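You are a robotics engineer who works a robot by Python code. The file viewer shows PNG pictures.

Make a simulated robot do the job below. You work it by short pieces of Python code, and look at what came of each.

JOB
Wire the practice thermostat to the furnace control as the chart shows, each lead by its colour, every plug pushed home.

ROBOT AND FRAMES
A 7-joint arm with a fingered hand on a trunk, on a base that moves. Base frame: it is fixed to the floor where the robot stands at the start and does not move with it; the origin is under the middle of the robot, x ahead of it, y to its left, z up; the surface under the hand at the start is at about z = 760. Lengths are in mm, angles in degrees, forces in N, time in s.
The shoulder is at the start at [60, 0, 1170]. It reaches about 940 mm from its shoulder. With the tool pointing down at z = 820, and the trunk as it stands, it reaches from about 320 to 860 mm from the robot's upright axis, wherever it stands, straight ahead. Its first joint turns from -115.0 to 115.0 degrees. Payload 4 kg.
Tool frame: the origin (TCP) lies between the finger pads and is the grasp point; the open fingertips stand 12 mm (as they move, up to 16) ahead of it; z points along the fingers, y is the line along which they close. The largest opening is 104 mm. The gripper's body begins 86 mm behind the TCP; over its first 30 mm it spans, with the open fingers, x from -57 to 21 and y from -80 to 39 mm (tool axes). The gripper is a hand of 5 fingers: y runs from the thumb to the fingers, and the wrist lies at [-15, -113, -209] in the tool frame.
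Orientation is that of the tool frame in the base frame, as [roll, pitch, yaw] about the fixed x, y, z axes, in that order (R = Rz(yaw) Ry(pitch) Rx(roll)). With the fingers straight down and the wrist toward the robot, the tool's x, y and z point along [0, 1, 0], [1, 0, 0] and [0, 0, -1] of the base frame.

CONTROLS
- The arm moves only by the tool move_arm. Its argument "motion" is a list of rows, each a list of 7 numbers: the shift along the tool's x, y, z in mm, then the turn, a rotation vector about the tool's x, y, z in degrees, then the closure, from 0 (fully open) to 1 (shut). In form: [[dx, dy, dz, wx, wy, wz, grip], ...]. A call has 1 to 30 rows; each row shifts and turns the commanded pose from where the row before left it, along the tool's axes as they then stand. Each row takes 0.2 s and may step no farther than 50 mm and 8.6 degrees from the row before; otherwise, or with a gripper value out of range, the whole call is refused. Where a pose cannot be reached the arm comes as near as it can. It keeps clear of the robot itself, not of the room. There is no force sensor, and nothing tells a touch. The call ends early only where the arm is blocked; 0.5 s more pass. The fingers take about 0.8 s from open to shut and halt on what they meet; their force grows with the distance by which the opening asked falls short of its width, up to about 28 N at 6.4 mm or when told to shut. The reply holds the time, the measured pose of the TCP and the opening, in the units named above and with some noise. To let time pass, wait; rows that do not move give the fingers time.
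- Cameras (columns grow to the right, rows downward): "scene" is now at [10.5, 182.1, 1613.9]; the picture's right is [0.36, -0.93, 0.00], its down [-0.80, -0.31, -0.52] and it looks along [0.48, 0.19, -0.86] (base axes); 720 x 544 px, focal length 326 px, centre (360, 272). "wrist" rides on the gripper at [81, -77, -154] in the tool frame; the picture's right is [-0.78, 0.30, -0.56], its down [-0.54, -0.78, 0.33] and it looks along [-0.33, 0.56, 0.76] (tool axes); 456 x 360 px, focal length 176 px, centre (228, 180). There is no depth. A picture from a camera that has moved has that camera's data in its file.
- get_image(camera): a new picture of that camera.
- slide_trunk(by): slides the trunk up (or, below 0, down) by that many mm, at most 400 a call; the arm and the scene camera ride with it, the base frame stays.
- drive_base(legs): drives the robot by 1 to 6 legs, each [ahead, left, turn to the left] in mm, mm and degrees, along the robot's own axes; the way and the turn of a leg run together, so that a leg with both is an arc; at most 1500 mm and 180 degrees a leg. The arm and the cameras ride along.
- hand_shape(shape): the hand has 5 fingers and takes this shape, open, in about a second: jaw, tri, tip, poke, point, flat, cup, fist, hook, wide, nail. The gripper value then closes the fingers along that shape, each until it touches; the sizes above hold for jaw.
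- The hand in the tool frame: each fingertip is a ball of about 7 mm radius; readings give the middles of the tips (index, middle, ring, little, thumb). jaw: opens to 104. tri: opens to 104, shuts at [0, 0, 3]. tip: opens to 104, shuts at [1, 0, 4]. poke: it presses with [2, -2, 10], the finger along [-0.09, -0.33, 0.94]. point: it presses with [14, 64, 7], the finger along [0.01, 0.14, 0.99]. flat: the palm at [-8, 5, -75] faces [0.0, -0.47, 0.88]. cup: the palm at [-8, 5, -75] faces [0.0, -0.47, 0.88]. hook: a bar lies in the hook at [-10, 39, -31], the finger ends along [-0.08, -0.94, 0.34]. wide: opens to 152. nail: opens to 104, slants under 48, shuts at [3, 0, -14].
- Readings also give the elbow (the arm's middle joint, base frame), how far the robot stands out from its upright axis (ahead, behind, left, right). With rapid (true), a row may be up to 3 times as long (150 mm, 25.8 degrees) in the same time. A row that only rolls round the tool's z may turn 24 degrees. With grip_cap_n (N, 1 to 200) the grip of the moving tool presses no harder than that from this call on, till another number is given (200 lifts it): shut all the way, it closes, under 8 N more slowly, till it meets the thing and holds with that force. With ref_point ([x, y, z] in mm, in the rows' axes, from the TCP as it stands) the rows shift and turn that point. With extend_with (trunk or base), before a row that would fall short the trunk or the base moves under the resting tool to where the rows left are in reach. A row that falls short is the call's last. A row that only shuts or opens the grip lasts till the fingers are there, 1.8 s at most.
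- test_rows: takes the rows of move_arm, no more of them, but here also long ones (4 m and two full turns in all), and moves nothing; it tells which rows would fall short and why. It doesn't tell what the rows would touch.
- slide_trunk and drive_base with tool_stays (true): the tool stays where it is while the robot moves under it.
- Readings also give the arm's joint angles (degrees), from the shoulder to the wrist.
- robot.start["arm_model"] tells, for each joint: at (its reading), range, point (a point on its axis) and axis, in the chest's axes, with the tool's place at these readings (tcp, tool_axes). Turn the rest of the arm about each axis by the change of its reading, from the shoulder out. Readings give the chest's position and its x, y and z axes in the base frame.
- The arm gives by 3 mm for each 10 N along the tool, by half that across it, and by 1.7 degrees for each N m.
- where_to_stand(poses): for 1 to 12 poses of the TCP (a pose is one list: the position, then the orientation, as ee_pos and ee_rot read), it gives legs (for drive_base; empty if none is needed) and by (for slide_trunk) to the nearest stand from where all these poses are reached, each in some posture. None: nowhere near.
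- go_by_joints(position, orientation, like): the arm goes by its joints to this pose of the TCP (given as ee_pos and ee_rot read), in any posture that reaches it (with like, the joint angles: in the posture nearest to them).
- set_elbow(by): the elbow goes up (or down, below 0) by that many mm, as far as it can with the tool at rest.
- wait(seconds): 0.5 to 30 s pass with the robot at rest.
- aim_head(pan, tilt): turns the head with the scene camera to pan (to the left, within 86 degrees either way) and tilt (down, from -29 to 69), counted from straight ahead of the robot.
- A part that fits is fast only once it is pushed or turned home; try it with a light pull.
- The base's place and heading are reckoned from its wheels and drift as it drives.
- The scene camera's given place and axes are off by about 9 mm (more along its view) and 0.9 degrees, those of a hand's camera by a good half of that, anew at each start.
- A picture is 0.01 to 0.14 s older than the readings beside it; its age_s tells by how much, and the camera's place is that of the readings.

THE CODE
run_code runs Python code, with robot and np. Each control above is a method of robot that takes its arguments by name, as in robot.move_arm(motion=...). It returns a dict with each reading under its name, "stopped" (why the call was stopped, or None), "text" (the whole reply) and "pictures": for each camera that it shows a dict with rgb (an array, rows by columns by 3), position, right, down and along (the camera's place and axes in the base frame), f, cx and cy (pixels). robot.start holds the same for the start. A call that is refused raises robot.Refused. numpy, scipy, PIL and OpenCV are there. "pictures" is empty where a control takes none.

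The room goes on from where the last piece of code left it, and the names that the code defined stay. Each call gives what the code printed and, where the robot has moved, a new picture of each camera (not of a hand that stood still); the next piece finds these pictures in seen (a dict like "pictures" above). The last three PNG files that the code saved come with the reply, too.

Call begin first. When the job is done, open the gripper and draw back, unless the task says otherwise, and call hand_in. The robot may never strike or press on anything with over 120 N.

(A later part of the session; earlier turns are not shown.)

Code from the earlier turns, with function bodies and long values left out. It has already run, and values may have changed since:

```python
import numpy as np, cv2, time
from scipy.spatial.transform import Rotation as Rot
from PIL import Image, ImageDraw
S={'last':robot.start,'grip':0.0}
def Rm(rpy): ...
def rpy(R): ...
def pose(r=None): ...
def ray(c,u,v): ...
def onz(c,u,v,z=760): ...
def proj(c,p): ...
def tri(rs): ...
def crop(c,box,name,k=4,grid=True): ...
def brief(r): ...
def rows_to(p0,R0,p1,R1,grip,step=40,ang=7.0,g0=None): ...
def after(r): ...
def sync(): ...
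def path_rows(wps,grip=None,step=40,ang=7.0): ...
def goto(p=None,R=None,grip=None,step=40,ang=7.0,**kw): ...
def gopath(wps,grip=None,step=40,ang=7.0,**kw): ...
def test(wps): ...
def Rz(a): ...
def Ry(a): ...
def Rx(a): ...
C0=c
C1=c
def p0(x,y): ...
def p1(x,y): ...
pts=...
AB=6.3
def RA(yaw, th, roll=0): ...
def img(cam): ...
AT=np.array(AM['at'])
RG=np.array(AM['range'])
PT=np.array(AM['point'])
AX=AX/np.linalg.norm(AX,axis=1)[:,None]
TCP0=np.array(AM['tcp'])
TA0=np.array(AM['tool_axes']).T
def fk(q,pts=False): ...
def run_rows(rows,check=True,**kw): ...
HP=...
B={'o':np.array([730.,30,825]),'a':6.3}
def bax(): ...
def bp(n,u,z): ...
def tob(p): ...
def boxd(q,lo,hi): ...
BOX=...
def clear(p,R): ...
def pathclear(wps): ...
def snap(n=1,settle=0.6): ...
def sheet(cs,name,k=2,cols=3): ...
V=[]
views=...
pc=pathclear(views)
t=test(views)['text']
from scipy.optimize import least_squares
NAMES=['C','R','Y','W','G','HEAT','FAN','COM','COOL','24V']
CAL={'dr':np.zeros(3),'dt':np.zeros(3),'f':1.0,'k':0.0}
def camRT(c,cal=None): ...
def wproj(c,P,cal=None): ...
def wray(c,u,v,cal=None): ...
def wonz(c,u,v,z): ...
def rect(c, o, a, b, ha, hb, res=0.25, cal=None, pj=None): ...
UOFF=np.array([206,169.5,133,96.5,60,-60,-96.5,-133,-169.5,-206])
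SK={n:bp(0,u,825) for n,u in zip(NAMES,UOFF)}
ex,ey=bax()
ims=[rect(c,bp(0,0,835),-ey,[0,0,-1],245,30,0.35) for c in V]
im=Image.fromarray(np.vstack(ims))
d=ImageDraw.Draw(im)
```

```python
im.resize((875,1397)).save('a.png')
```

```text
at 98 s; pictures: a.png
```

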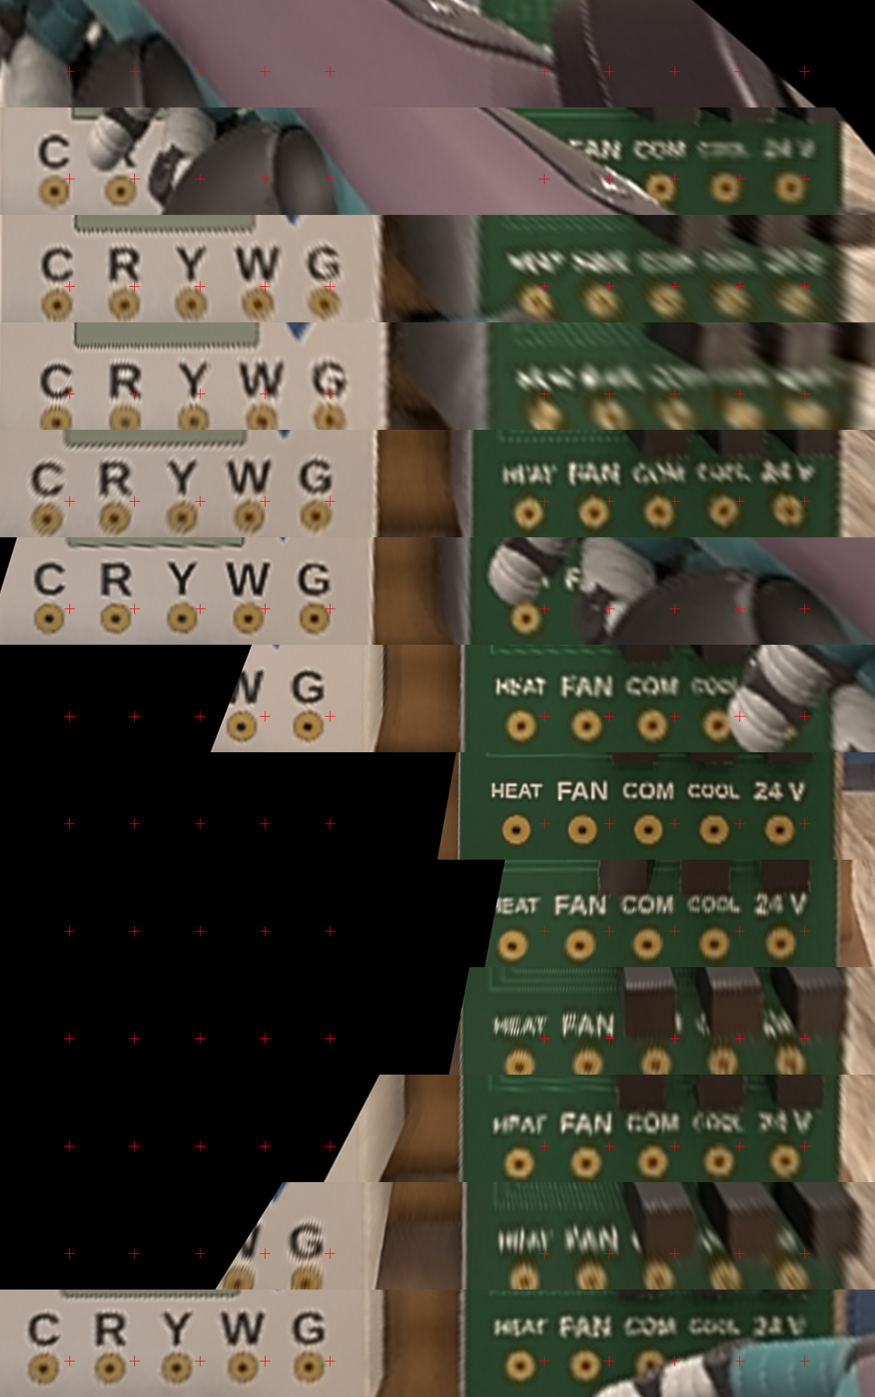

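```python
def findsock(c,P,search=14,res=0.25,cal=None):
    ex,ey=bax(); h=search+12
    im=rect(c,P,-ey,[0,0,-1],h,h,res,cal).astype(np.float32)
    g=im[...,0]-im[...,2]
    n=int(10.5/res); yy,xx=np.mgrid[-n:n+1,-n:n+1]*res; rr=np.hypot(xx,yy)
    T=((rr<8)&(rr>2.2)).astype(np.float32); T=cv2.GaussianBlur(T,(0,0),1.0/res)
    m=cv2.matchTemplate(g,T,cv2.TM_CCOEFF_NORMED); _,sc,_,(x,y)=cv2.minMaxLoc(m)
    s=(x+n)*res-h; t=(y+n)*res-h
    Q=P-ey*s+np.array([0,0,-t])
    return wproj(c,Q,cal),sc,(s,t)
vis={1:[0,1,8,9],2:range(10),3:range(10),4:range(10),5:range(6),6:[3,4,5,6,7],7:range(5,10),8:range(5,10),9:range(5,10),10:range(5,10),11:range(4,10),12:range(7)}
def getobs(search):
    obs=[]
    for i,js in vis.items():
        for j in js:
            uv,sc,st=findsock(V[i],SK[NAMES[j]],search)
            if sc>0.6: obs.append((i,j,uv,sc))
    return obs
def model(x):
    o=x[0:3];a=np.radians(x[3]);tl=np.radians(x[4]);pitch=x[5];gap=x[6]
    ey=np.array([-np.sin(a)*np.cos(tl),np.cos(a)*np.cos(tl),np.sin(tl)])
    us=np.r_[gap+pitch*np.arange(4,-1,-1),-gap-pitch*np.arange(5)]
    return o+us[:,None]*ey
def fitall(obs,freef=False):
    def res(x):
        Ps=model(x); cal={'dr':x[7:10],'dt':x[10:13],'f':1+x[13],'k':x[14]}
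        rs=[wproj(V[i],Ps[j],cal)-uv for i,j,uv,sc in obs]
        return np.r_[np.ravel(rs),x[7:10]/2,x[10:13]/15,x[13]*(1 if freef else 1e5),x[14]*(1 if freef else 1e5)]
    x0=np.r_[B['o'],B['a'],0,36.5,60,np.zeros(8)]
    s=least_squares(res,x0,loss='soft_l1',f_scale=0.5); return s
for n in NAMES: SK[n]=SK[n]+ey*10+np.array([0,0,-9])
for it,sr in enumerate([11,5,4]):
    obs=getobs(sr); s=fitall(obs); x=s.x
    CAL={'dr':x[7:10],'dt':x[10:13],'f':1.0,'k':0.0}; SK=dict(zip(NAMES,model(x)))
    print(len(obs),x,'rms',np.sqrt(np.mean(s.fun[:2*len(obs)]**2)))
s2=fitall(obs,True); print(s2.x,s2.x[13:]*1000,np.sqrt(np.mean(s2.fun[:2*len(obs)]**2)))
rr=s.fun[:2*len(obs)].reshape(-1,2)
for i in vis: 
    k=[n for n,o in enumerate(obs) if o[0]==i]; print(i,len(k),rr[k].mean(0),rr[k].std(0))
print(np.sqrt(np.diag(np.linalg.inv(s.jac.T@s.jac)))*0.4)
```

```text
78 [721.73  40.44 824.41   6.63  -0.09  36.    57.92   0.35   0.15  -0.03   0.16   3.41  -0.56   0.     0.  ] rms 0.26664740580959123
78 [721.72  40.4  824.48   6.63  -0.09  36.01  57.88   0.36   0.15  -0.03   0.16   3.39  -0.6    0.     0.  ] rms 0.268688502546098
78 [721.73  40.41 824.46   6.63  -0.08  36.01  57.9    0.35   0.14  -0.02   0.23   3.35  -0.59   0.     0.  ] rms 0.26569316487008876
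[721.83  40.5  824.36   6.63  -0.1   36.01  57.86   0.3    0.16  -0.05   0.05   3.08  -1.52   0.     0.  ] [2.34 1.86] 0.2648578478647366
1 4 [ 0.1  -0.27] [0.19 0.04]
2 10 [0.11 0.07] [0.08 0.09]
3 10 [-0.41 -0.38] [0.09 0.2 ]
4 10 [0.24 0.52] [0.12 0.14]
5 6 [-0.11  0.07] [0.09 0.16]
6 5 [-0.01 -0.09] [0.03 0.05]
7 5 [ 0.04 -0.04] [0.07 0.07]
8 5 [0.13 0.16] [0.15 0.15]
9 5 [-0.28  0.08] [0.14 0.3 ]
10 5 [-0.  -0.4] [0.04 0.07]
11 6 [ 0.16 -0.03] [0.09 0.08]
12 7 [0.05 0.04] [0.04 0.07]
[0.25 0.2  0.27 0.07 0.09 0.06 0.11 0.08 0.07 0.05 0.43 0.49 0.29 0.   0.  ]
at 98 s; pictures: none, as the robot has not moved
```

```python
B={'o':np.array(x[:3]),'a':float(x[3])}; AB=B['a']; ex,ey=bax()
UO=dict(zip(NAMES,[202,166,130,94,58,-58,-94,-130,-166,-202]))
def fkf(q):
    R=np.eye(3);t=np.zeros(3);ps=[];axs=[]
    for i in range(7):
        ps.append(R@PT[i]+t); axs.append(R@AX[i])
        a=np.radians(q[i]-AT[i]);k=AX[i];K=np.array([[0,-k[2],k[1]],[k[2],0,-k[0]],[-k[1],k[0],0]])
        Ri=np.eye(3)+np.sin(a)*K+(1-np.cos(a))*K@K
        t=R@(PT[i]-Ri@PT[i])+t; R=R@Ri
    return R@TCP0+t,R@TA0,np.array(ps),np.array(axs)
def chest():
    L=S['last']; return np.array(L['chest position'],float),np.array(L['chest axes'],float).T
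def ik(p,R,q0,ch=None,cw=0.02,it=150):
    cp,cR=ch or chest(); pl=cR.T@(np.array(p)-cp); Rl=cR.T@R
    q=np.array(q0,float); mid=RG.mean(1); hr=(RG[:,1]-RG[:,0])/2
    for k in range(it):
        pp,RR,ps,axs=fkf(q)
        e=np.r_[pl-pp,200*Rot.from_matrix(Rl@RR.T).as_rotvec()]
        J=np.vstack([np.cross(axs,pp-ps).T,200*axs.T])
        Jp=J.T@np.linalg.inv(J@J.T+25*np.eye(6))
        g=-((q-mid)/hr)**5*cw*10
        dq=np.degrees(Jp@e+(np.eye(7)-Jp@J)@g*(k<it-20)); m=np.abs(dq).max()
        if m>10: dq*=10/m
        q=np.clip(q+dq,RG[:,0],RG[:,1])
    return q,np.linalg.norm(e),float(np.min(np.minimum(q-RG[:,0],RG[:,1]-q)))
qB=[0,40,0,95,100,-30,-20]
for nm,p,R in [('insC',bp(-25,202,825),RA(AB,35,-20)),('insW',bp(-25,94,825),RA(AB,35,-20)),('insW0',bp(-25,94,825),RA(AB,35,0)),('insHEAT',bp(-25,-58,825),RA(AB,35,-20)),('ins24',bp(-25,-202,825),RA(AB,35,-20)),
   ('whiteA',[525,-36,768],RA(-45,35)),('redA',[375,10,768],RA(-90,35)),('redB',[335,-20,768],RA(-90,35)),('blue',[350,485,768],RA(-110,35)),('green',[710,485,768],RA(-105,35))]:
    q,e,m=ik(p,R,qB); print(nm,q.round(),round(e,1),round(m))
    q,e,m=ik(p,R,[0,40,0,95,-60,40,120]); print('    ',q.round(),round(e,1),round(m))
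```

```text
insC [-35.  69.   9.  59. 103. -82. -16.] 0.0 33
     [-69.  95. -82.  59.  23.  62. 124.] 0.0 43
insW [-26.  62.   7.  74.  97. -72. -11.] 0.0 43
     [-68.  96. -83.  74.  29.  46. 115.] 0.0 44
insW0 [ -9.  57.  27.  80.  94. -65.  -7.] 0.0 50
     [-63.  81. -72.  80.  36.  37. 107.] 0.0 49
insHEAT [-13.  57.   2.  85.  87. -59.  -6.] 0.0 56
     [-56.  93. -78.  85.  33.  26. 103.] 0.0 56
ins24 [ -2.  58.  -6.  85.  77. -45.  -3.] 0.0 67
     [  34.   72.   52.   85. -134.   76.  157.] 0.0 15
whiteA [  2.  59.  26.  93. 114. -81.  27.] 0.0 34
     [-64. 101. -84.  93.  53.  70. 129.] 0.0 43
redA [ 17.  67.  48.  97. 133. -95.  69.] 0.0 20
     [-68.  96. -80.  97.  52. 100. 161.] 0.0 11
redB [ 22.  65.  48. 107. 131. -91.  71.] 0.0 24
     [-70.  97. -79. 107.  53.  95. 155.] 0.0 17
blue [ -70.   98.   90.    2.  116. -115.   73.] 209.8 0
     [-56.  95.  -8.   2.  35. 115. 172.] 359.7 0
green [ -74.  126.   58.    2.  138. -115.    8.] 735.1 0
     [-50. 125.  32.   2.  20. 115. 172.] 653.5 0
at 98 s; pictures: none, as the robot has not moved
```

```python
r=goto([520,-100,1050],RA(20,25)); brief(r)
tp,tR=np.array([480,-80,1020.]),RA(-30,25)
q,e,m=ik(tp,tR,qB); print(q,e,m)
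r=after(robot.go_by_joints(position=list(tp),orientation=list(rpy(tR)),like=[float(a) for a in q])); brief(r); S['cmd']=(tp,tR); print(r['text'])
```

```text
t 100.2 pos [520.9, -100.4, 1052.6] rot [179.7, -25.2, 20.3] w 24.6 stop None 
  J [-60.4, 2.2, -66.7, 113.2, 140.1, -34.5, -80.2] elbow [67.3, 11.0, 1379.1]
[ 25.03  18.04  42.16 103.91 126.71 -84.84 -18.04] 3.1612573426177147e-13 30.157298997092155
t 103.8 pos [479.1, -79.6, 1019.6] rot [179.9, -24.8, -29.7] w 24.6 stop None 
  J [24.4, 17.5, 40.9, 104.0, 127.1, -84.3, -18.8] elbow [158.3, -43.1, 1360.3]
time_s: 103.8
ee_pos: [479.1, -79.6, 1019.6]
ee_rot: [179.9, -24.8, -29.7]
width: 24.6
shape: tip
fingertips: [[0.5, 20.4, 3.4], [-9.4, -4.2, -47.1], [-24.4, -6.3, -54.2], [-36.9, -9.5, -61.8], [0.2, -21.1, 3.1]]
joint angles: [24.4, 17.5, 40.9, 104.0, 127.1, -84.3, -18.8]
elbow: [158.3, -43.1, 1360.3]
trunk travel left (down, up): [-608.0, 382.0]
robot x, y, heading: [-1.8, 0.9, 0.2]
stands out: [503.0, 276.0, 276.0, 276.0]
chest position: [1.4, 0.5, 1028.7]
chest axes: [[1.0, 0.0, -0.0012], [0.0, 1.0, -0.0005], [0.0012, 0.0005, 1.0]]
head pan, tilt: [20.1, 35.0]
at 104 s; pictures: scene, wrist
```

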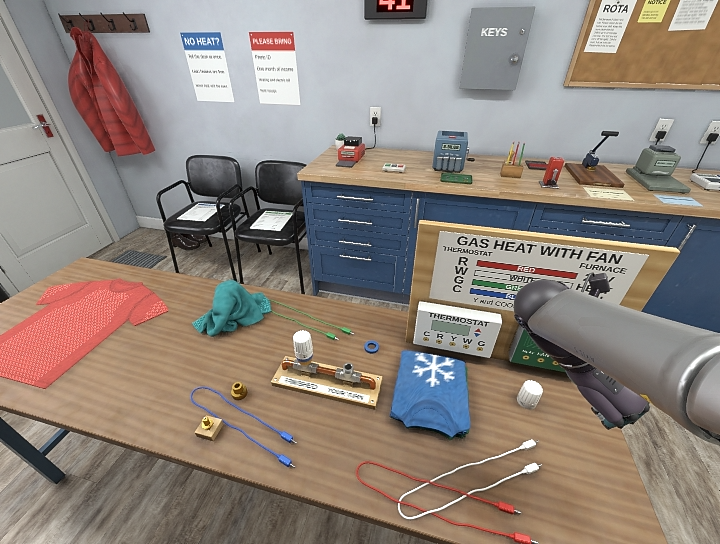

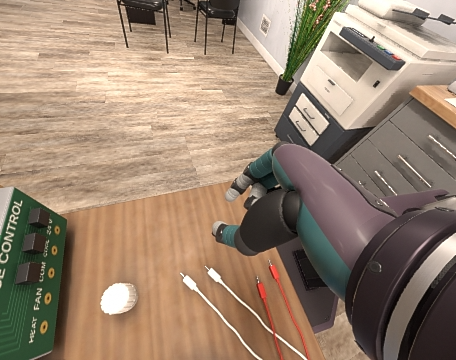

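```python
views=[([450,-90,820],RA(-45,30)),([440,-110,805],RA(-45,25,-35)),([440,-110,815],RA(20,30,-10)),([400,-80,815],RA(-70,25,0))]
pc=pathclear(views); print(pc); t=test(views)['text']; print(t)
assert min(pc.values())>25
W=[]
for v in views:
    r=goto(*v); brief(r); W.append(snap(3))
sheet(W,'a.png',2,2)
```

```text
{'board': 151, 'units': 124, 'shirt': 27, 'cap': 58, 'valve': 177, 'vhead': 354, 'table': 24}
every row is in reach
fingertips at the last pose, as now bent (base frame): [[382.0, -88.0, 811.0], [394.0, -52.0, 854.0], [391.0, -35.0, 854.0], [388.0, -21.0, 856.0], [420.0, -74.0, 812.0]]
Traceback (most recent call last):
  File "code23", line 4, in <module>
    assert min(pc.values())>25
           ^^^^^^^^^^^^^^^^^^^
AssertionError
at 104 s; pictures: scene, wrist
```

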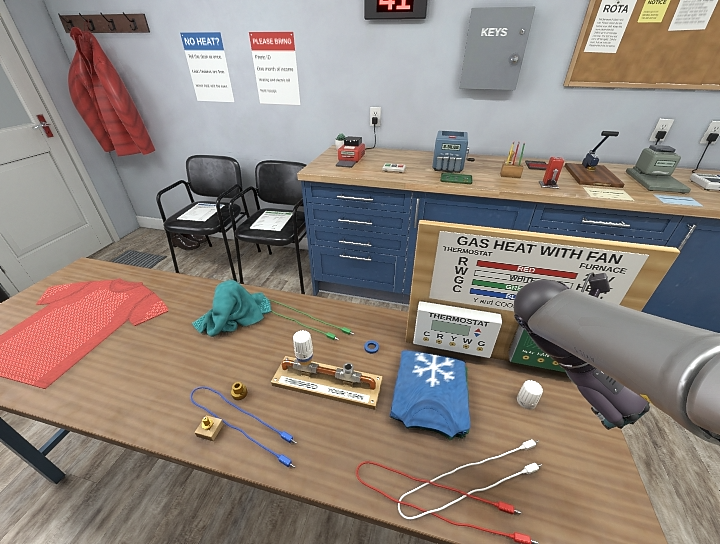

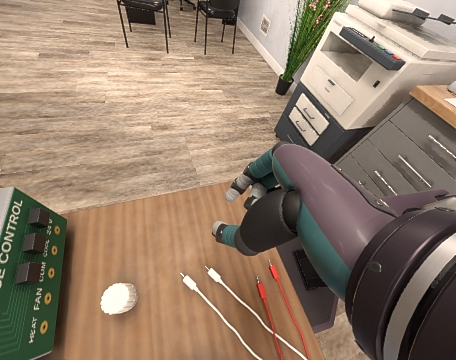

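```python
views=[([450,-90,820],RA(-45,30)),([440,-110,815],RA(-45,25,-28)),([440,-110,815],RA(20,30,-10)),([400,-80,815],RA(-70,25,0))]
pc=pathclear(views); print(pc)
assert min(pc.values())>25
W=[]
for v in views:
    r=goto(*v); brief(r); W.append(snap(3))
sheet(W,'a.png',2,2)
```

```text
{'board': 162, 'units': 135, 'shirt': 61, 'cap': 89, 'valve': 198, 'vhead': 365, 'table': 36}
t 105.5 pos [449.1, -90.0, 821.4] rot [179.9, -29.9, -44.8] w 24.6 stop None 
  J [14.7, 43.5, 31.1, 111.7, 115.3, -76.6, 22.6] elbow [293.6, -61.1, 1281.1]
t 107.6 pos [440.9, -109.7, 813.9] rot [149.9, -21.9, -32.9] w 24.6 stop None 
  J [6.5, 57.2, 24.2, 97.9, 117.6, -99.5, 9.9] elbow [353.0, -31.8, 1216.3]
t 110.9 pos [440.4, -110.8, 814.3] rot [168.4, -29.3, 25.6] w 24.6 stop None 
  J [24.6, 36.7, 20.6, 141.8, 40.3, -59.5, 23.1] elbow [249.2, -86.6, 1307.9]
t 114.7 pos [400.6, -81.2, 815.7] rot [179.9, -24.9, -69.9] w 24.6 stop None 
  J [18.2, 45.7, 32.5, 107.2, 133.5, -81.6, 30.4] elbow [298.5, -78.0, 1273.8]
at 115 s; pictures: scene, wrist, a.png
```

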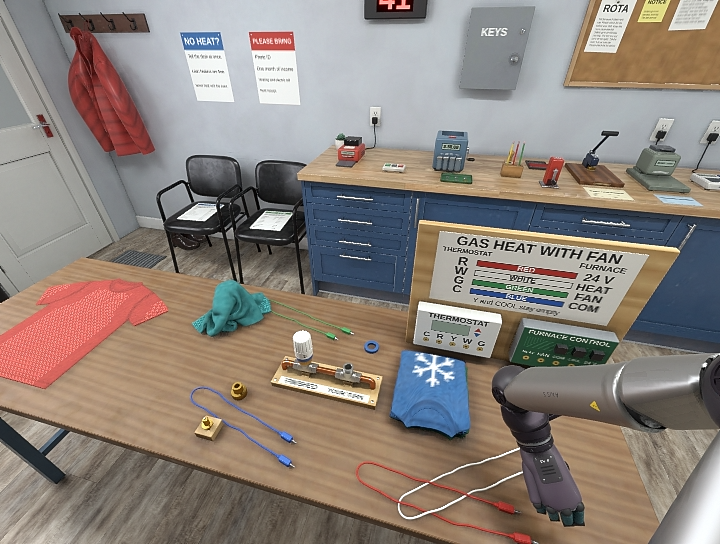

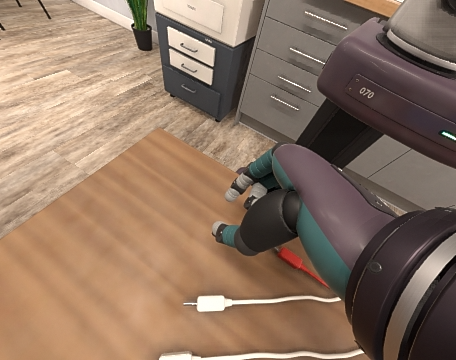

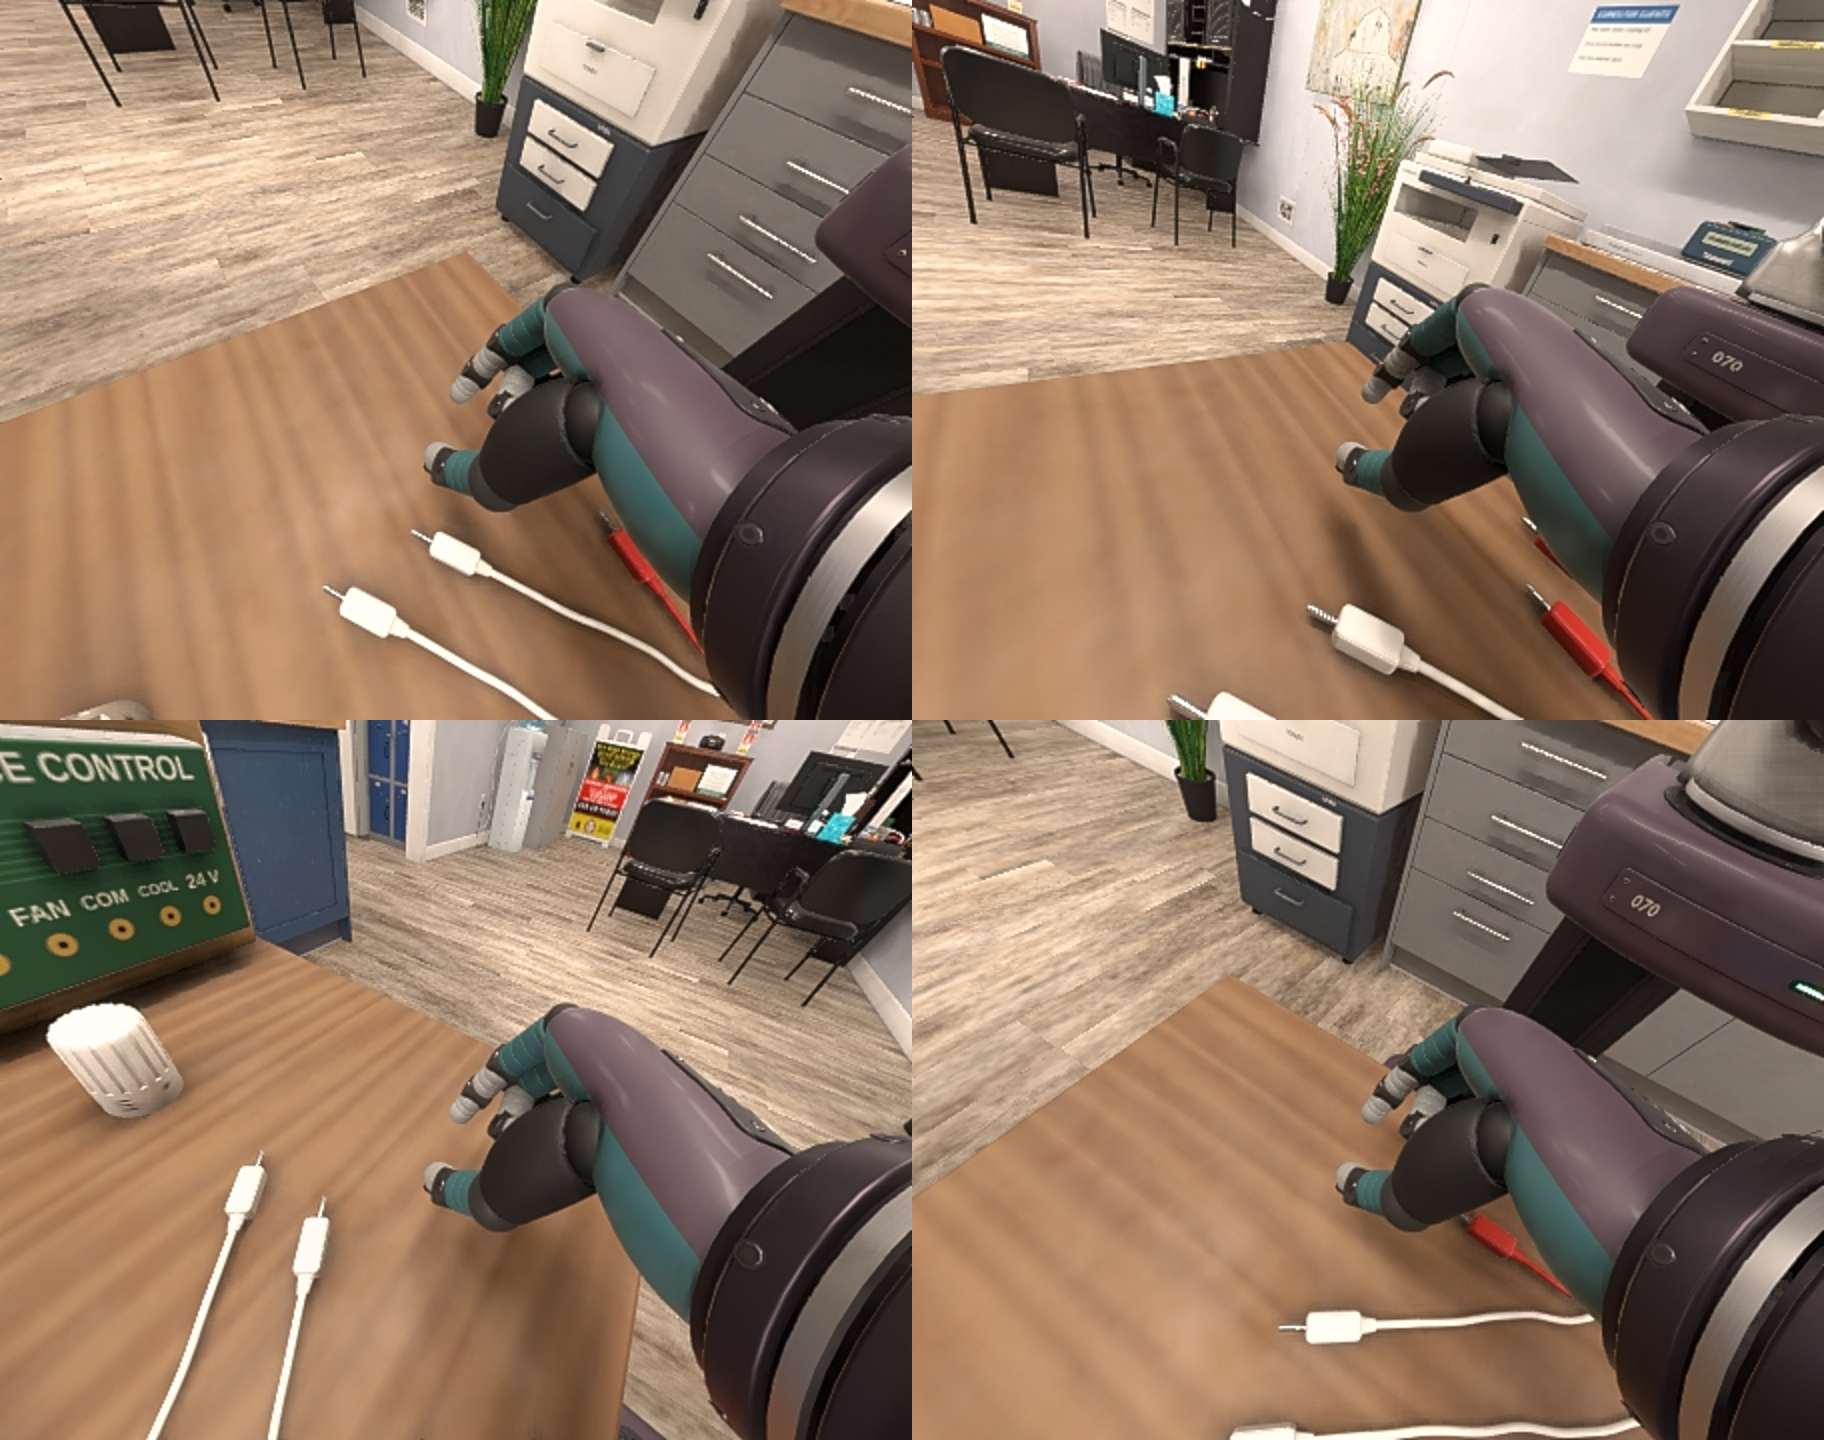

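```python
def multi(items,name,k=10,cols=2):
    ims=[]
    for c,(u,v),h in items:
        u=int(round(u));v=int(round(v)); ims.append(crop(c,(u-h,v-h,u+h,v+h),'tmp.png',k))
    w=ims[0].size[0]; im=Image.new('RGB',(w*cols,w*((len(ims)+cols-1)//cols)))
    for i,a in enumerate(ims): im.paste(a,((i%cols)*w,(i//cols)*w))
    im.save(name); 
    import os; os.remove('tmp.png')
    return im
multi([(W[0],(226,276),35),(W[1],(226,318),35),(W[2],(156,262),35),(W[3],(210,303),35)],'a.png');
```

```text
at 115 s; pictures: a.png
```

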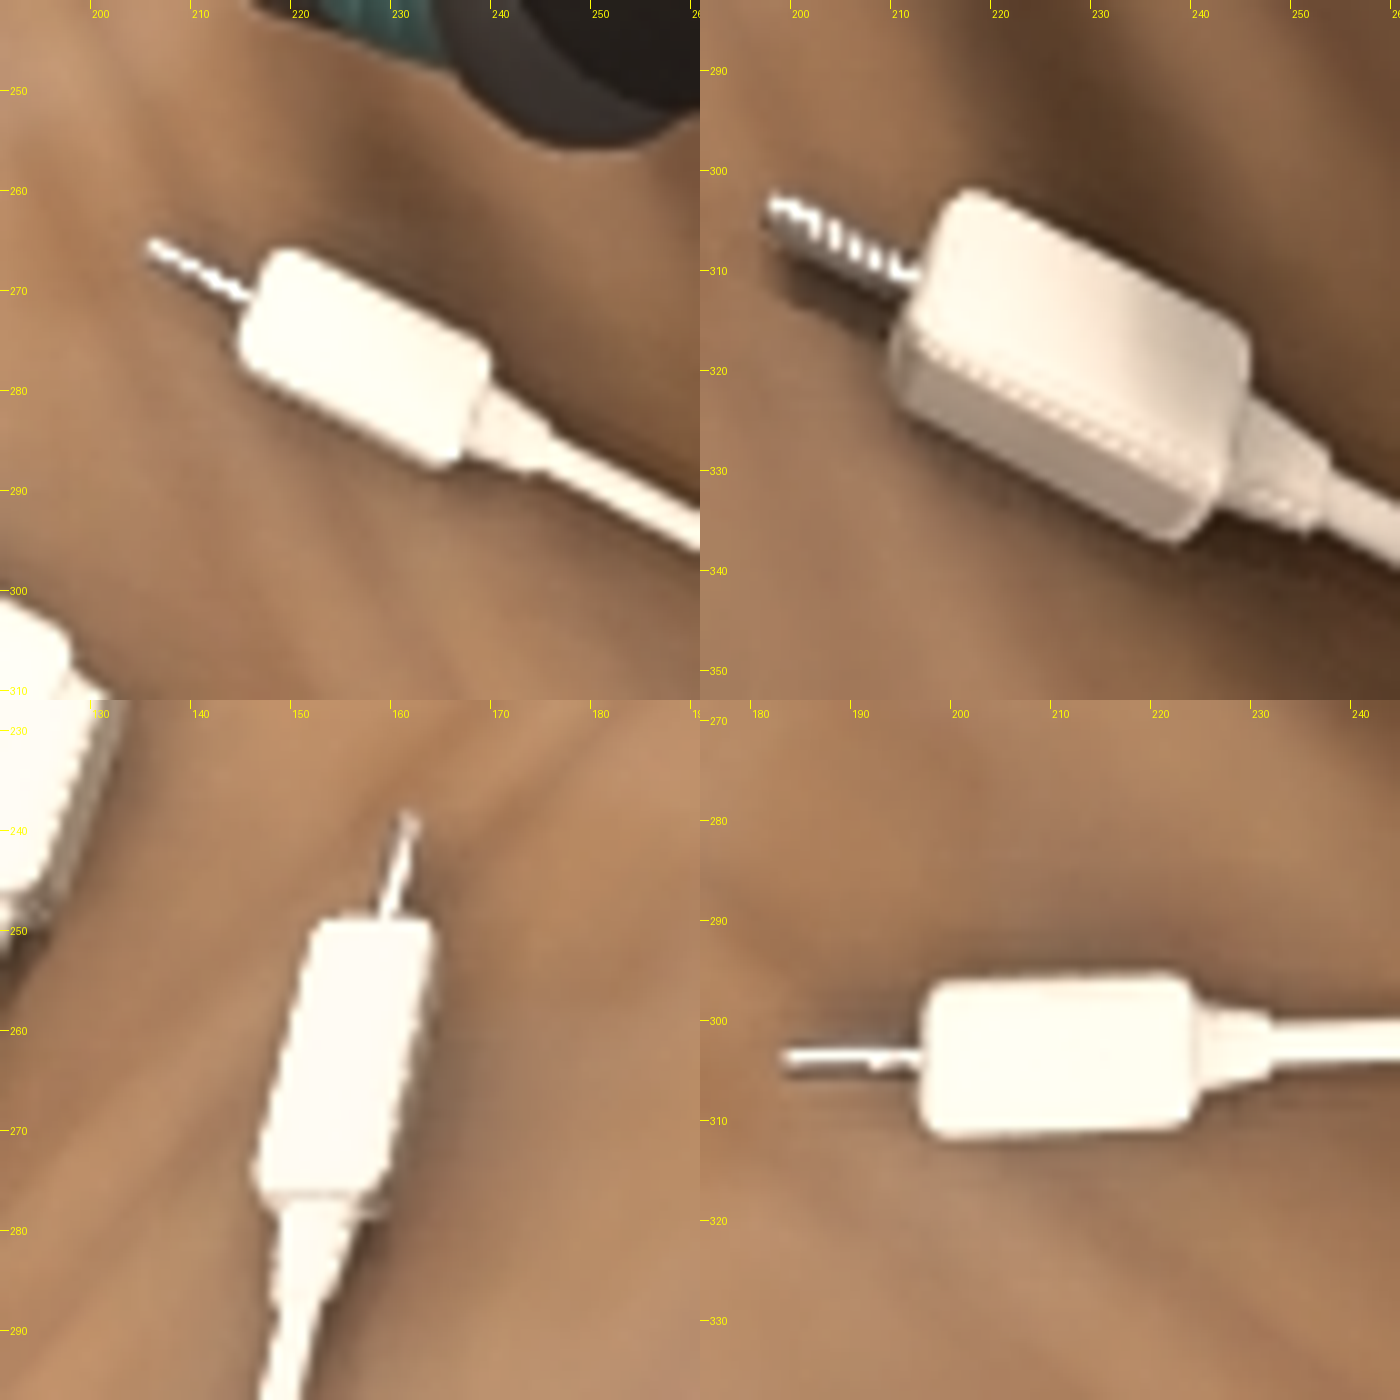

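```python
tipW,e=tri([wray(c,*u) for c,u in zip(W,[(205.8,265.5),(197.8,304),(162,238.2),(183.2,303.7)])]); print(tipW,e)
endW,e=tri([wray(c,*u) for c,u in zip(W,[(245.5,286.5),(253.2,332.5),(151,287),(232,302.5)])]); print(endW,e, np.linalg.norm(tipW-endW))
print('corner',tri([wray(W[0],234,125.5),wray(W[1],(1345-912)/2,170),wray(W[3],(1228-912)/2,(976-720)/2)]))
a=(tipW-endW); a/=np.linalg.norm(a); b=np.cross(a,[0,0,1]); 
print('yaw',np.degrees(np.arctan2(a[1],a[0])))
def gridim(im,ha,hb,res,step=5):
    im=Image.fromarray(im); d=ImageDraw.Draw(im)
    for s in np.arange(-int(ha/step)*step,ha,step):
        x=(s+ha)/res; d.line([x,0,x,10 if s%10 else 18],fill=(255,255,0)); 
        if s%10==0: d.text((x+2,18),str(int(s)),fill=(255,255,0))
    for s in np.arange(-int(hb/step)*step,hb,step):
        y=(s+hb)/res; d.line([0,y,10 if s%10 else 18,y],fill=(255,255,0))
        if s%10==0: d.text((20,y-5),str(int(s)),fill=(255,255,0))
    return im
mid=(tipW+endW)/2
ims=[gridim(rect(c,mid+[0,0,dz],a,b,35,15,0.1),35,15,0.1) for c in W for dz in (0,5)]
im=Image.new('RGB',(1402,1204))
for i,q in enumerate(ims): im.paste(q,((i%2)*701,(i//2)*301))
im.save('a.png')
multi([(W[2],(58,170),45),(V[6],(176,275),45),(V[11],(174,215),45),(V[9],(219,335),45)],'b.png',k=7);
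```

```text
[487.87 -58.1  768.64] [0.8821377620000349, 0.3715836196521682, 0.7079042342886401, 0.7269090232279807]
[457.21 -19.37 769.41] [1.2239612568632041, 0.23433543835494566, 0.8351059118422898, 0.6525456380680654] 49.401161974841834
corner (array([ 336.86, -269.89,  763.98]), [1.9673864296786034, 2.5533880838404364, 0.9621916553650558])
yaw -51.64007004891364
at 115 s; pictures: a.png, b.png
```

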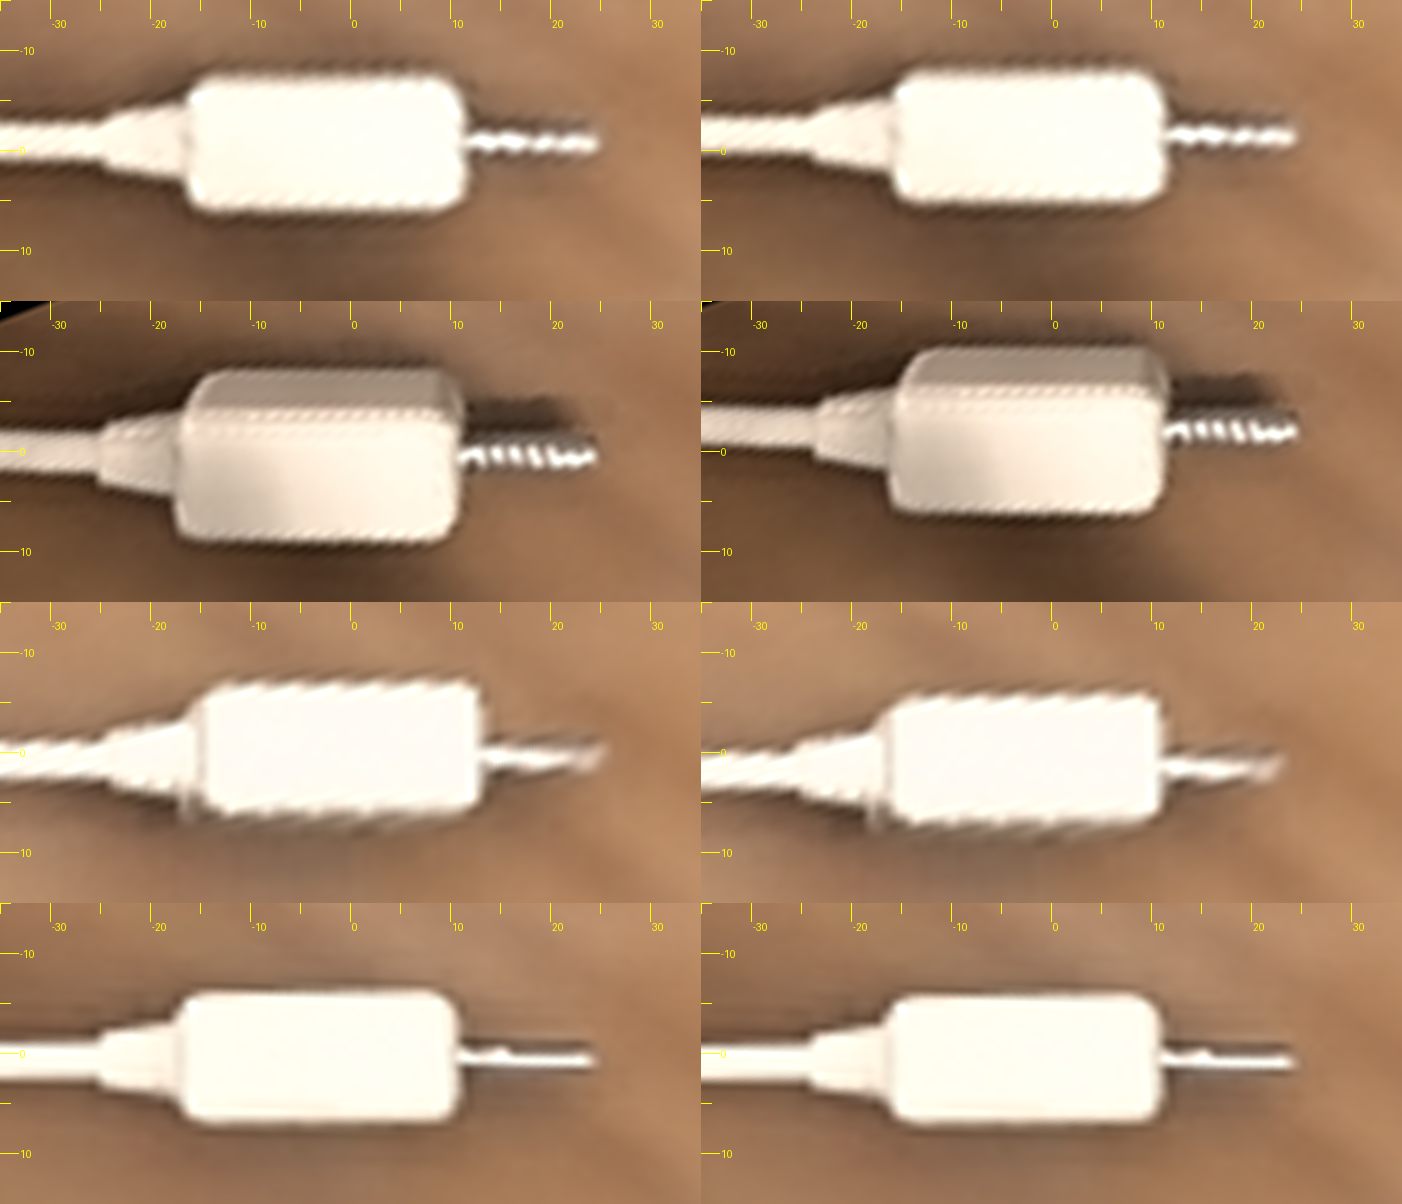

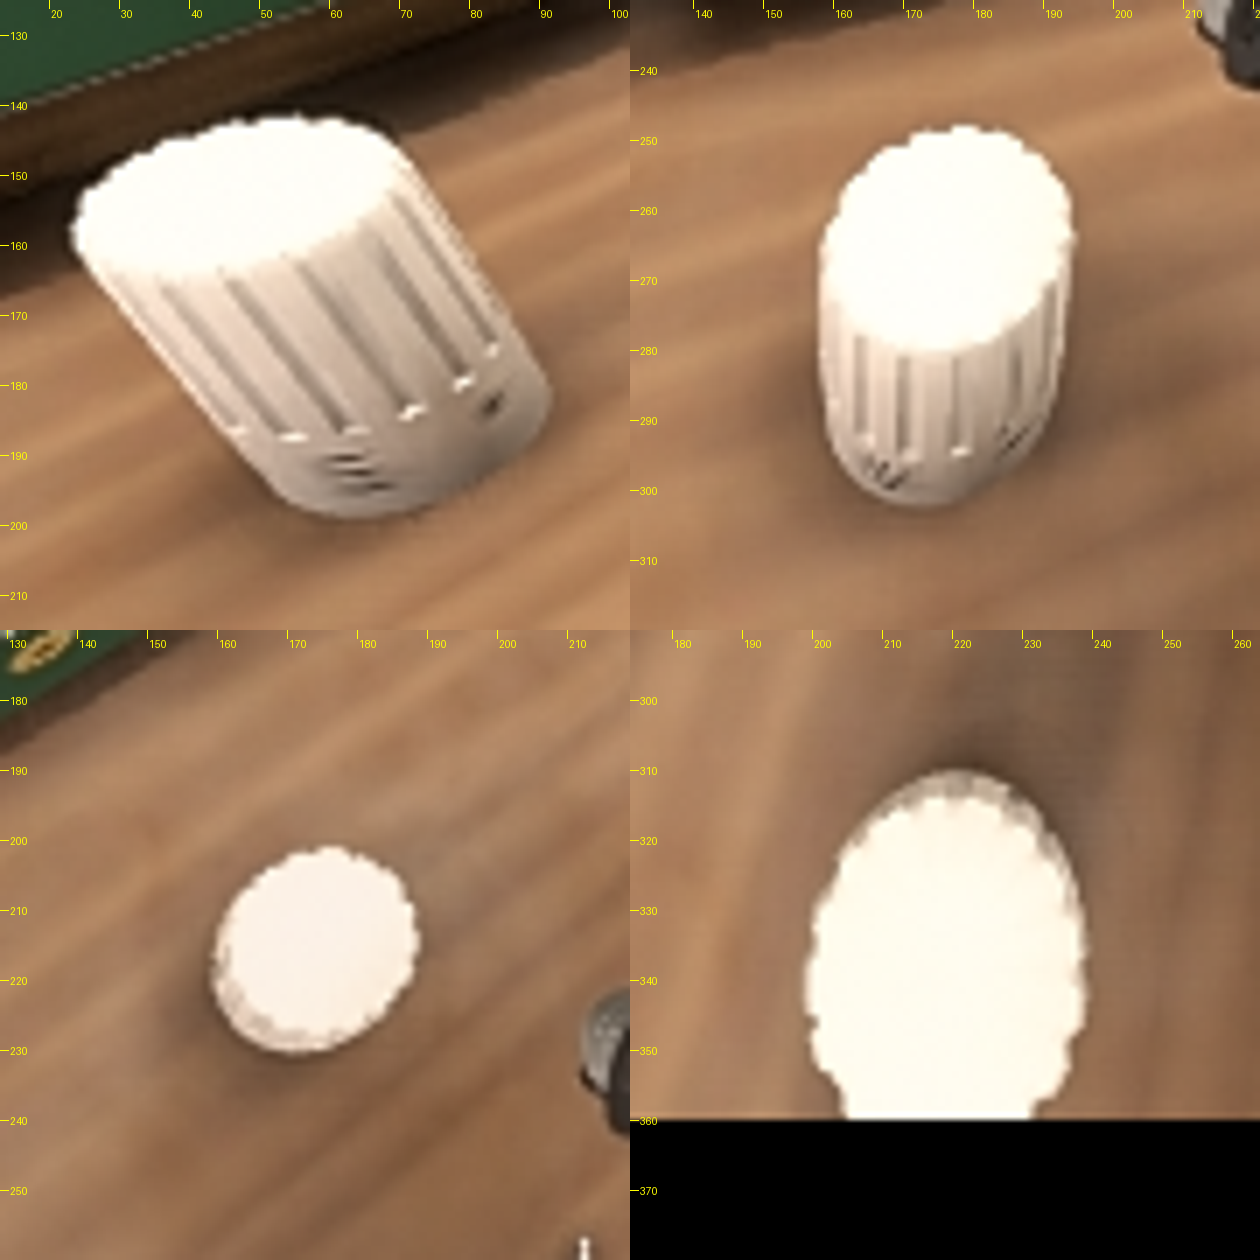

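```python
cap,e=tri([wray(W[2],47,153),wray(V[6],176,264),wray(V[11],174.5,214.5)]); print('cap top',cap,e,tob(cap))
print('cap dia',np.linalg.norm(wonz(V[11],160.5,216,cap[2])-wonz(V[11],188.5,213,cap[2])))
for p in [(62,199),(91,182),(52,196)]: print(tob(wonz(W[2],*p,762)))
# shirt top: snowflake centre in several views
for i in (1,2,3,4,5): 
    pass
ims=[rect(V[i],bp(-100,170,z),-ey,-ex,110,110,0.8) for z in (790,805) for i in (1,2,3,4,5)]
Image.fromarray(np.vstack([np.hstack(ims[:5]),np.hstack(ims[5:])])).save('a.png')
# scene camera calibration from the sockets
SC={'dr':np.zeros(3),'dt':np.zeros(3),'f':1.0,'k':0.0}
def sres(x):
    cal={'dr':x[:3],'dt':x[3:6],'f':1.0,'k':0.0}; rs=[]
    for n in NAMES:
        rs+=list(wproj(C0,SK[n],cal)-p0(*pts[n][0]))+list(wproj(C1,SK[n],cal)-p1(*pts[n][1]))
    rs+=list(wproj(C1,tipW,cal)-(220+1212/6,330+212/6))+list(wproj(C0,tipW,cal)-p0(872,992))+list(wproj(C1,cap,cal)-p1(823,735))+list(wproj(C0,cap,cal)-p0(810,778))
    return np.r_[rs,x[:3]/2,x[3:]/20]
s=least_squares(sres,np.zeros(6)); print(s.x,np.sqrt(np.mean(s.fun**2))); SC['dr']=s.x[:3];SC['dt']=s.x[3:]
def topmap(c,name,cal=None,z=765,n0=-470,n1=60,u0=-300,u1=900,res=0.9):
    cal=cal or SC
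    im=rect(c,bp((n0+n1)/2,(u0+u1)/2,z),-ey,-ex,(u1-u0)/2,(n1-n0)/2,res,cal); im=Image.fromarray(im); d=ImageDraw.Draw(im)
    for u in range(int(np.ceil(u0/100))*100,int(u1),100):
        x=(u1-u)/res; d.line([x,0,x,12],fill=(255,255,0)); d.text((x+2,12),str(u),fill=(255,255,0))
        for n in range(int(np.ceil(n0/100))*100,int(n1),100):
            y=(n1-n)/res; d.line([x-3,y,x+3,y],fill=(255,255,0)); d.line([x,y-3,x,y+3],fill=(255,255,0))
    for n in range(int(np.ceil(n0/100))*100,int(n1),100): d.text((4,(n1-n)/res-5),str(n),fill=(255,255,0))
    im.save(name); return im
topmap(C0,'b.png');
```

```text
cap top [642.81 -32.44 816.98] [0.6341199664468579, 0.4483003780678046, 0.5242357002629224] [-86.81 -63.24 816.98]
cap dia 42.46490162654357
[-101.44  -44.91  762.  ]
[-101.48  -82.18  762.  ]
[-87.83 -41.02 762.  ]
[-0.45 -0.91 -0.61  6.81 -0.48 10.49] 0.22627268832003467
at 115 s; pictures: a.png, b.png
```

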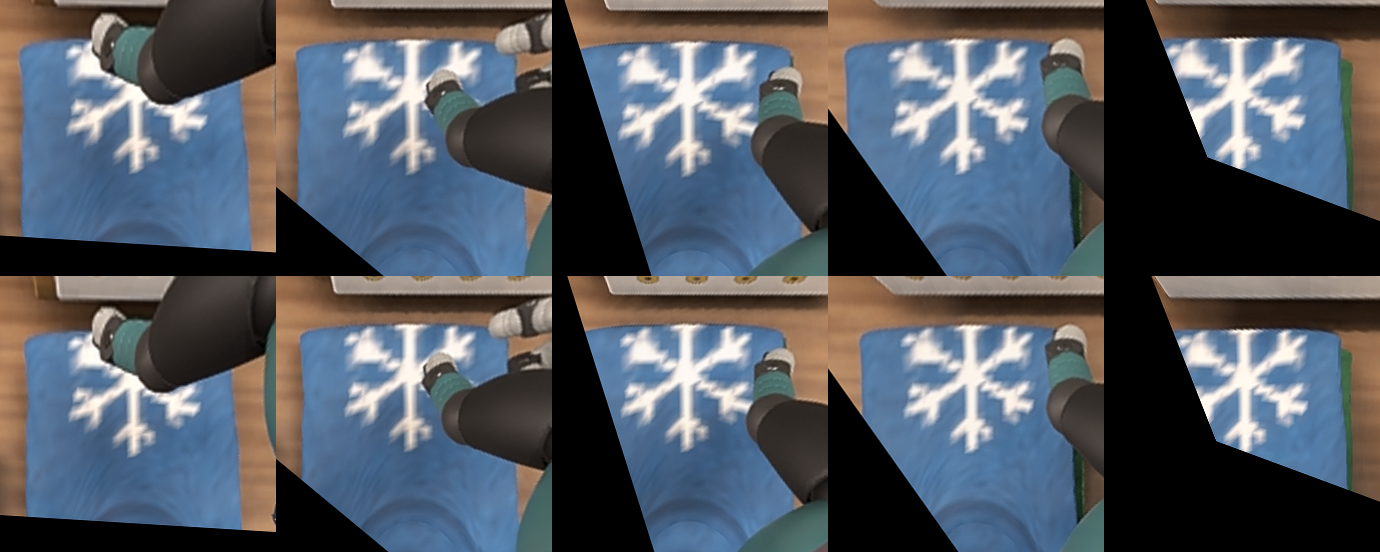

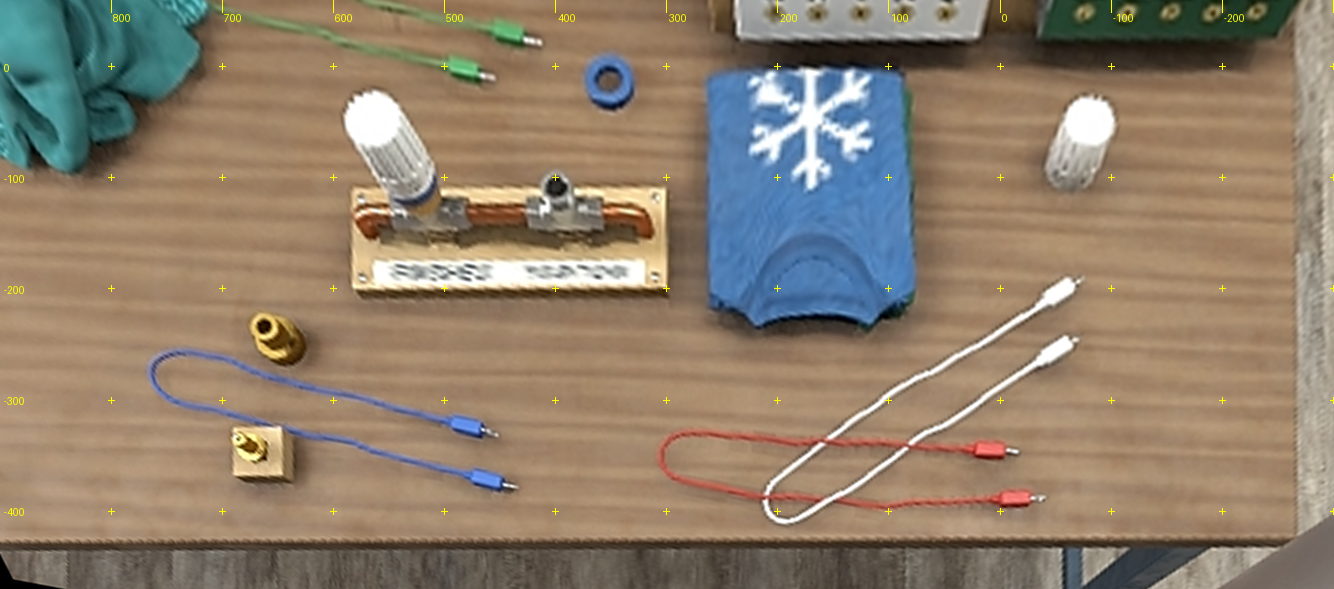

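```python
ZT=762.5; ZP=769.0
BOX['cap']=([-110,-86,755],[-64,-40,818]); BOX['shirt']=([-235,78,755],[-25,262,801]); BOX['valve']=([-210,298,755],[-115,585,830]); BOX['vhead']=([-175,490,755],[-115,545,880])
def clear(p,R):
    out={}
    for n,(lo,hi) in BOX.items():
        out[n]=round(min(boxd(tob(p+R@h[:3]),lo,hi)-h[3] for h in HP))
    out['table']=round(min((p+R@h[:3])[2]-h[3]-ZT for h in HP))
    return out
def hd(y): return np.array([np.cos(np.radians(y)),np.sin(np.radians(y)),0])
def plugview(c,ctr,yaw,name='a.png',z=None,ha=45,hb=28,res=0.08):
    a=hd(yaw); b=np.cross(a,[0,0,1]); o=np.array([ctr[0],ctr[1],ZP if z is None else z])
    im=gridim(rect(c,o,a,b,ha,hb,res),ha,hb,res); d=ImageDraw.Draw(im)
    Rc,t=camRT(c)
    def P2(s,w,h):
        q=o+a*s+b*w+np.array([0,0,h]); q=t+(q-t)*(o[2]-t[2])/(q[2]-t[2]); return (((q-o)@a+ha)/res,((q-o)@b+hb)/res)
    for h,col in((6.5,(0,255,255)),(-6.5,(0,120,255))):
        d.line([P2(-14,-6.5,h),P2(14,-6.5,h),P2(14,6.5,h),P2(-14,6.5,h),P2(-14,-6.5,h)],fill=col)
    d.line([P2(14,-2,0),P2(28,-2,0),P2(28,2,0),P2(14,2,0)],fill=(0,255,0)); d.line([P2(-22,-2.7,0),P2(-22,2.7,0)],fill=(0,255,0))
    if name: im.save(name)
    return im
ctr=bp(-345,10,ZP); yaw=AB-92
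v=[(ctr+[0,0,50],RA(yaw,35))]; print(pathclear(v))
r=gopath(v,grip=0.7); brief(r); c=snap(3); plugview(c,ctr,yaw);
```

```text
{'board': 199, 'units': 178, 'shirt': 80, 'cap': 173, 'valve': 166, 'vhead': 315, 'table': 41}
t 116.5 pos [378.6, 10.1, 820.6] rot [179.6, -35.2, -85.2] w 29.6 stop None 
  J [4.4, 50.9, 32.2, 100.4, 146.1, -89.7, 54.1] elbow [331.4, -22.0, 1248.0]
at 117 s; pictures: scene, wrist, a.png
```

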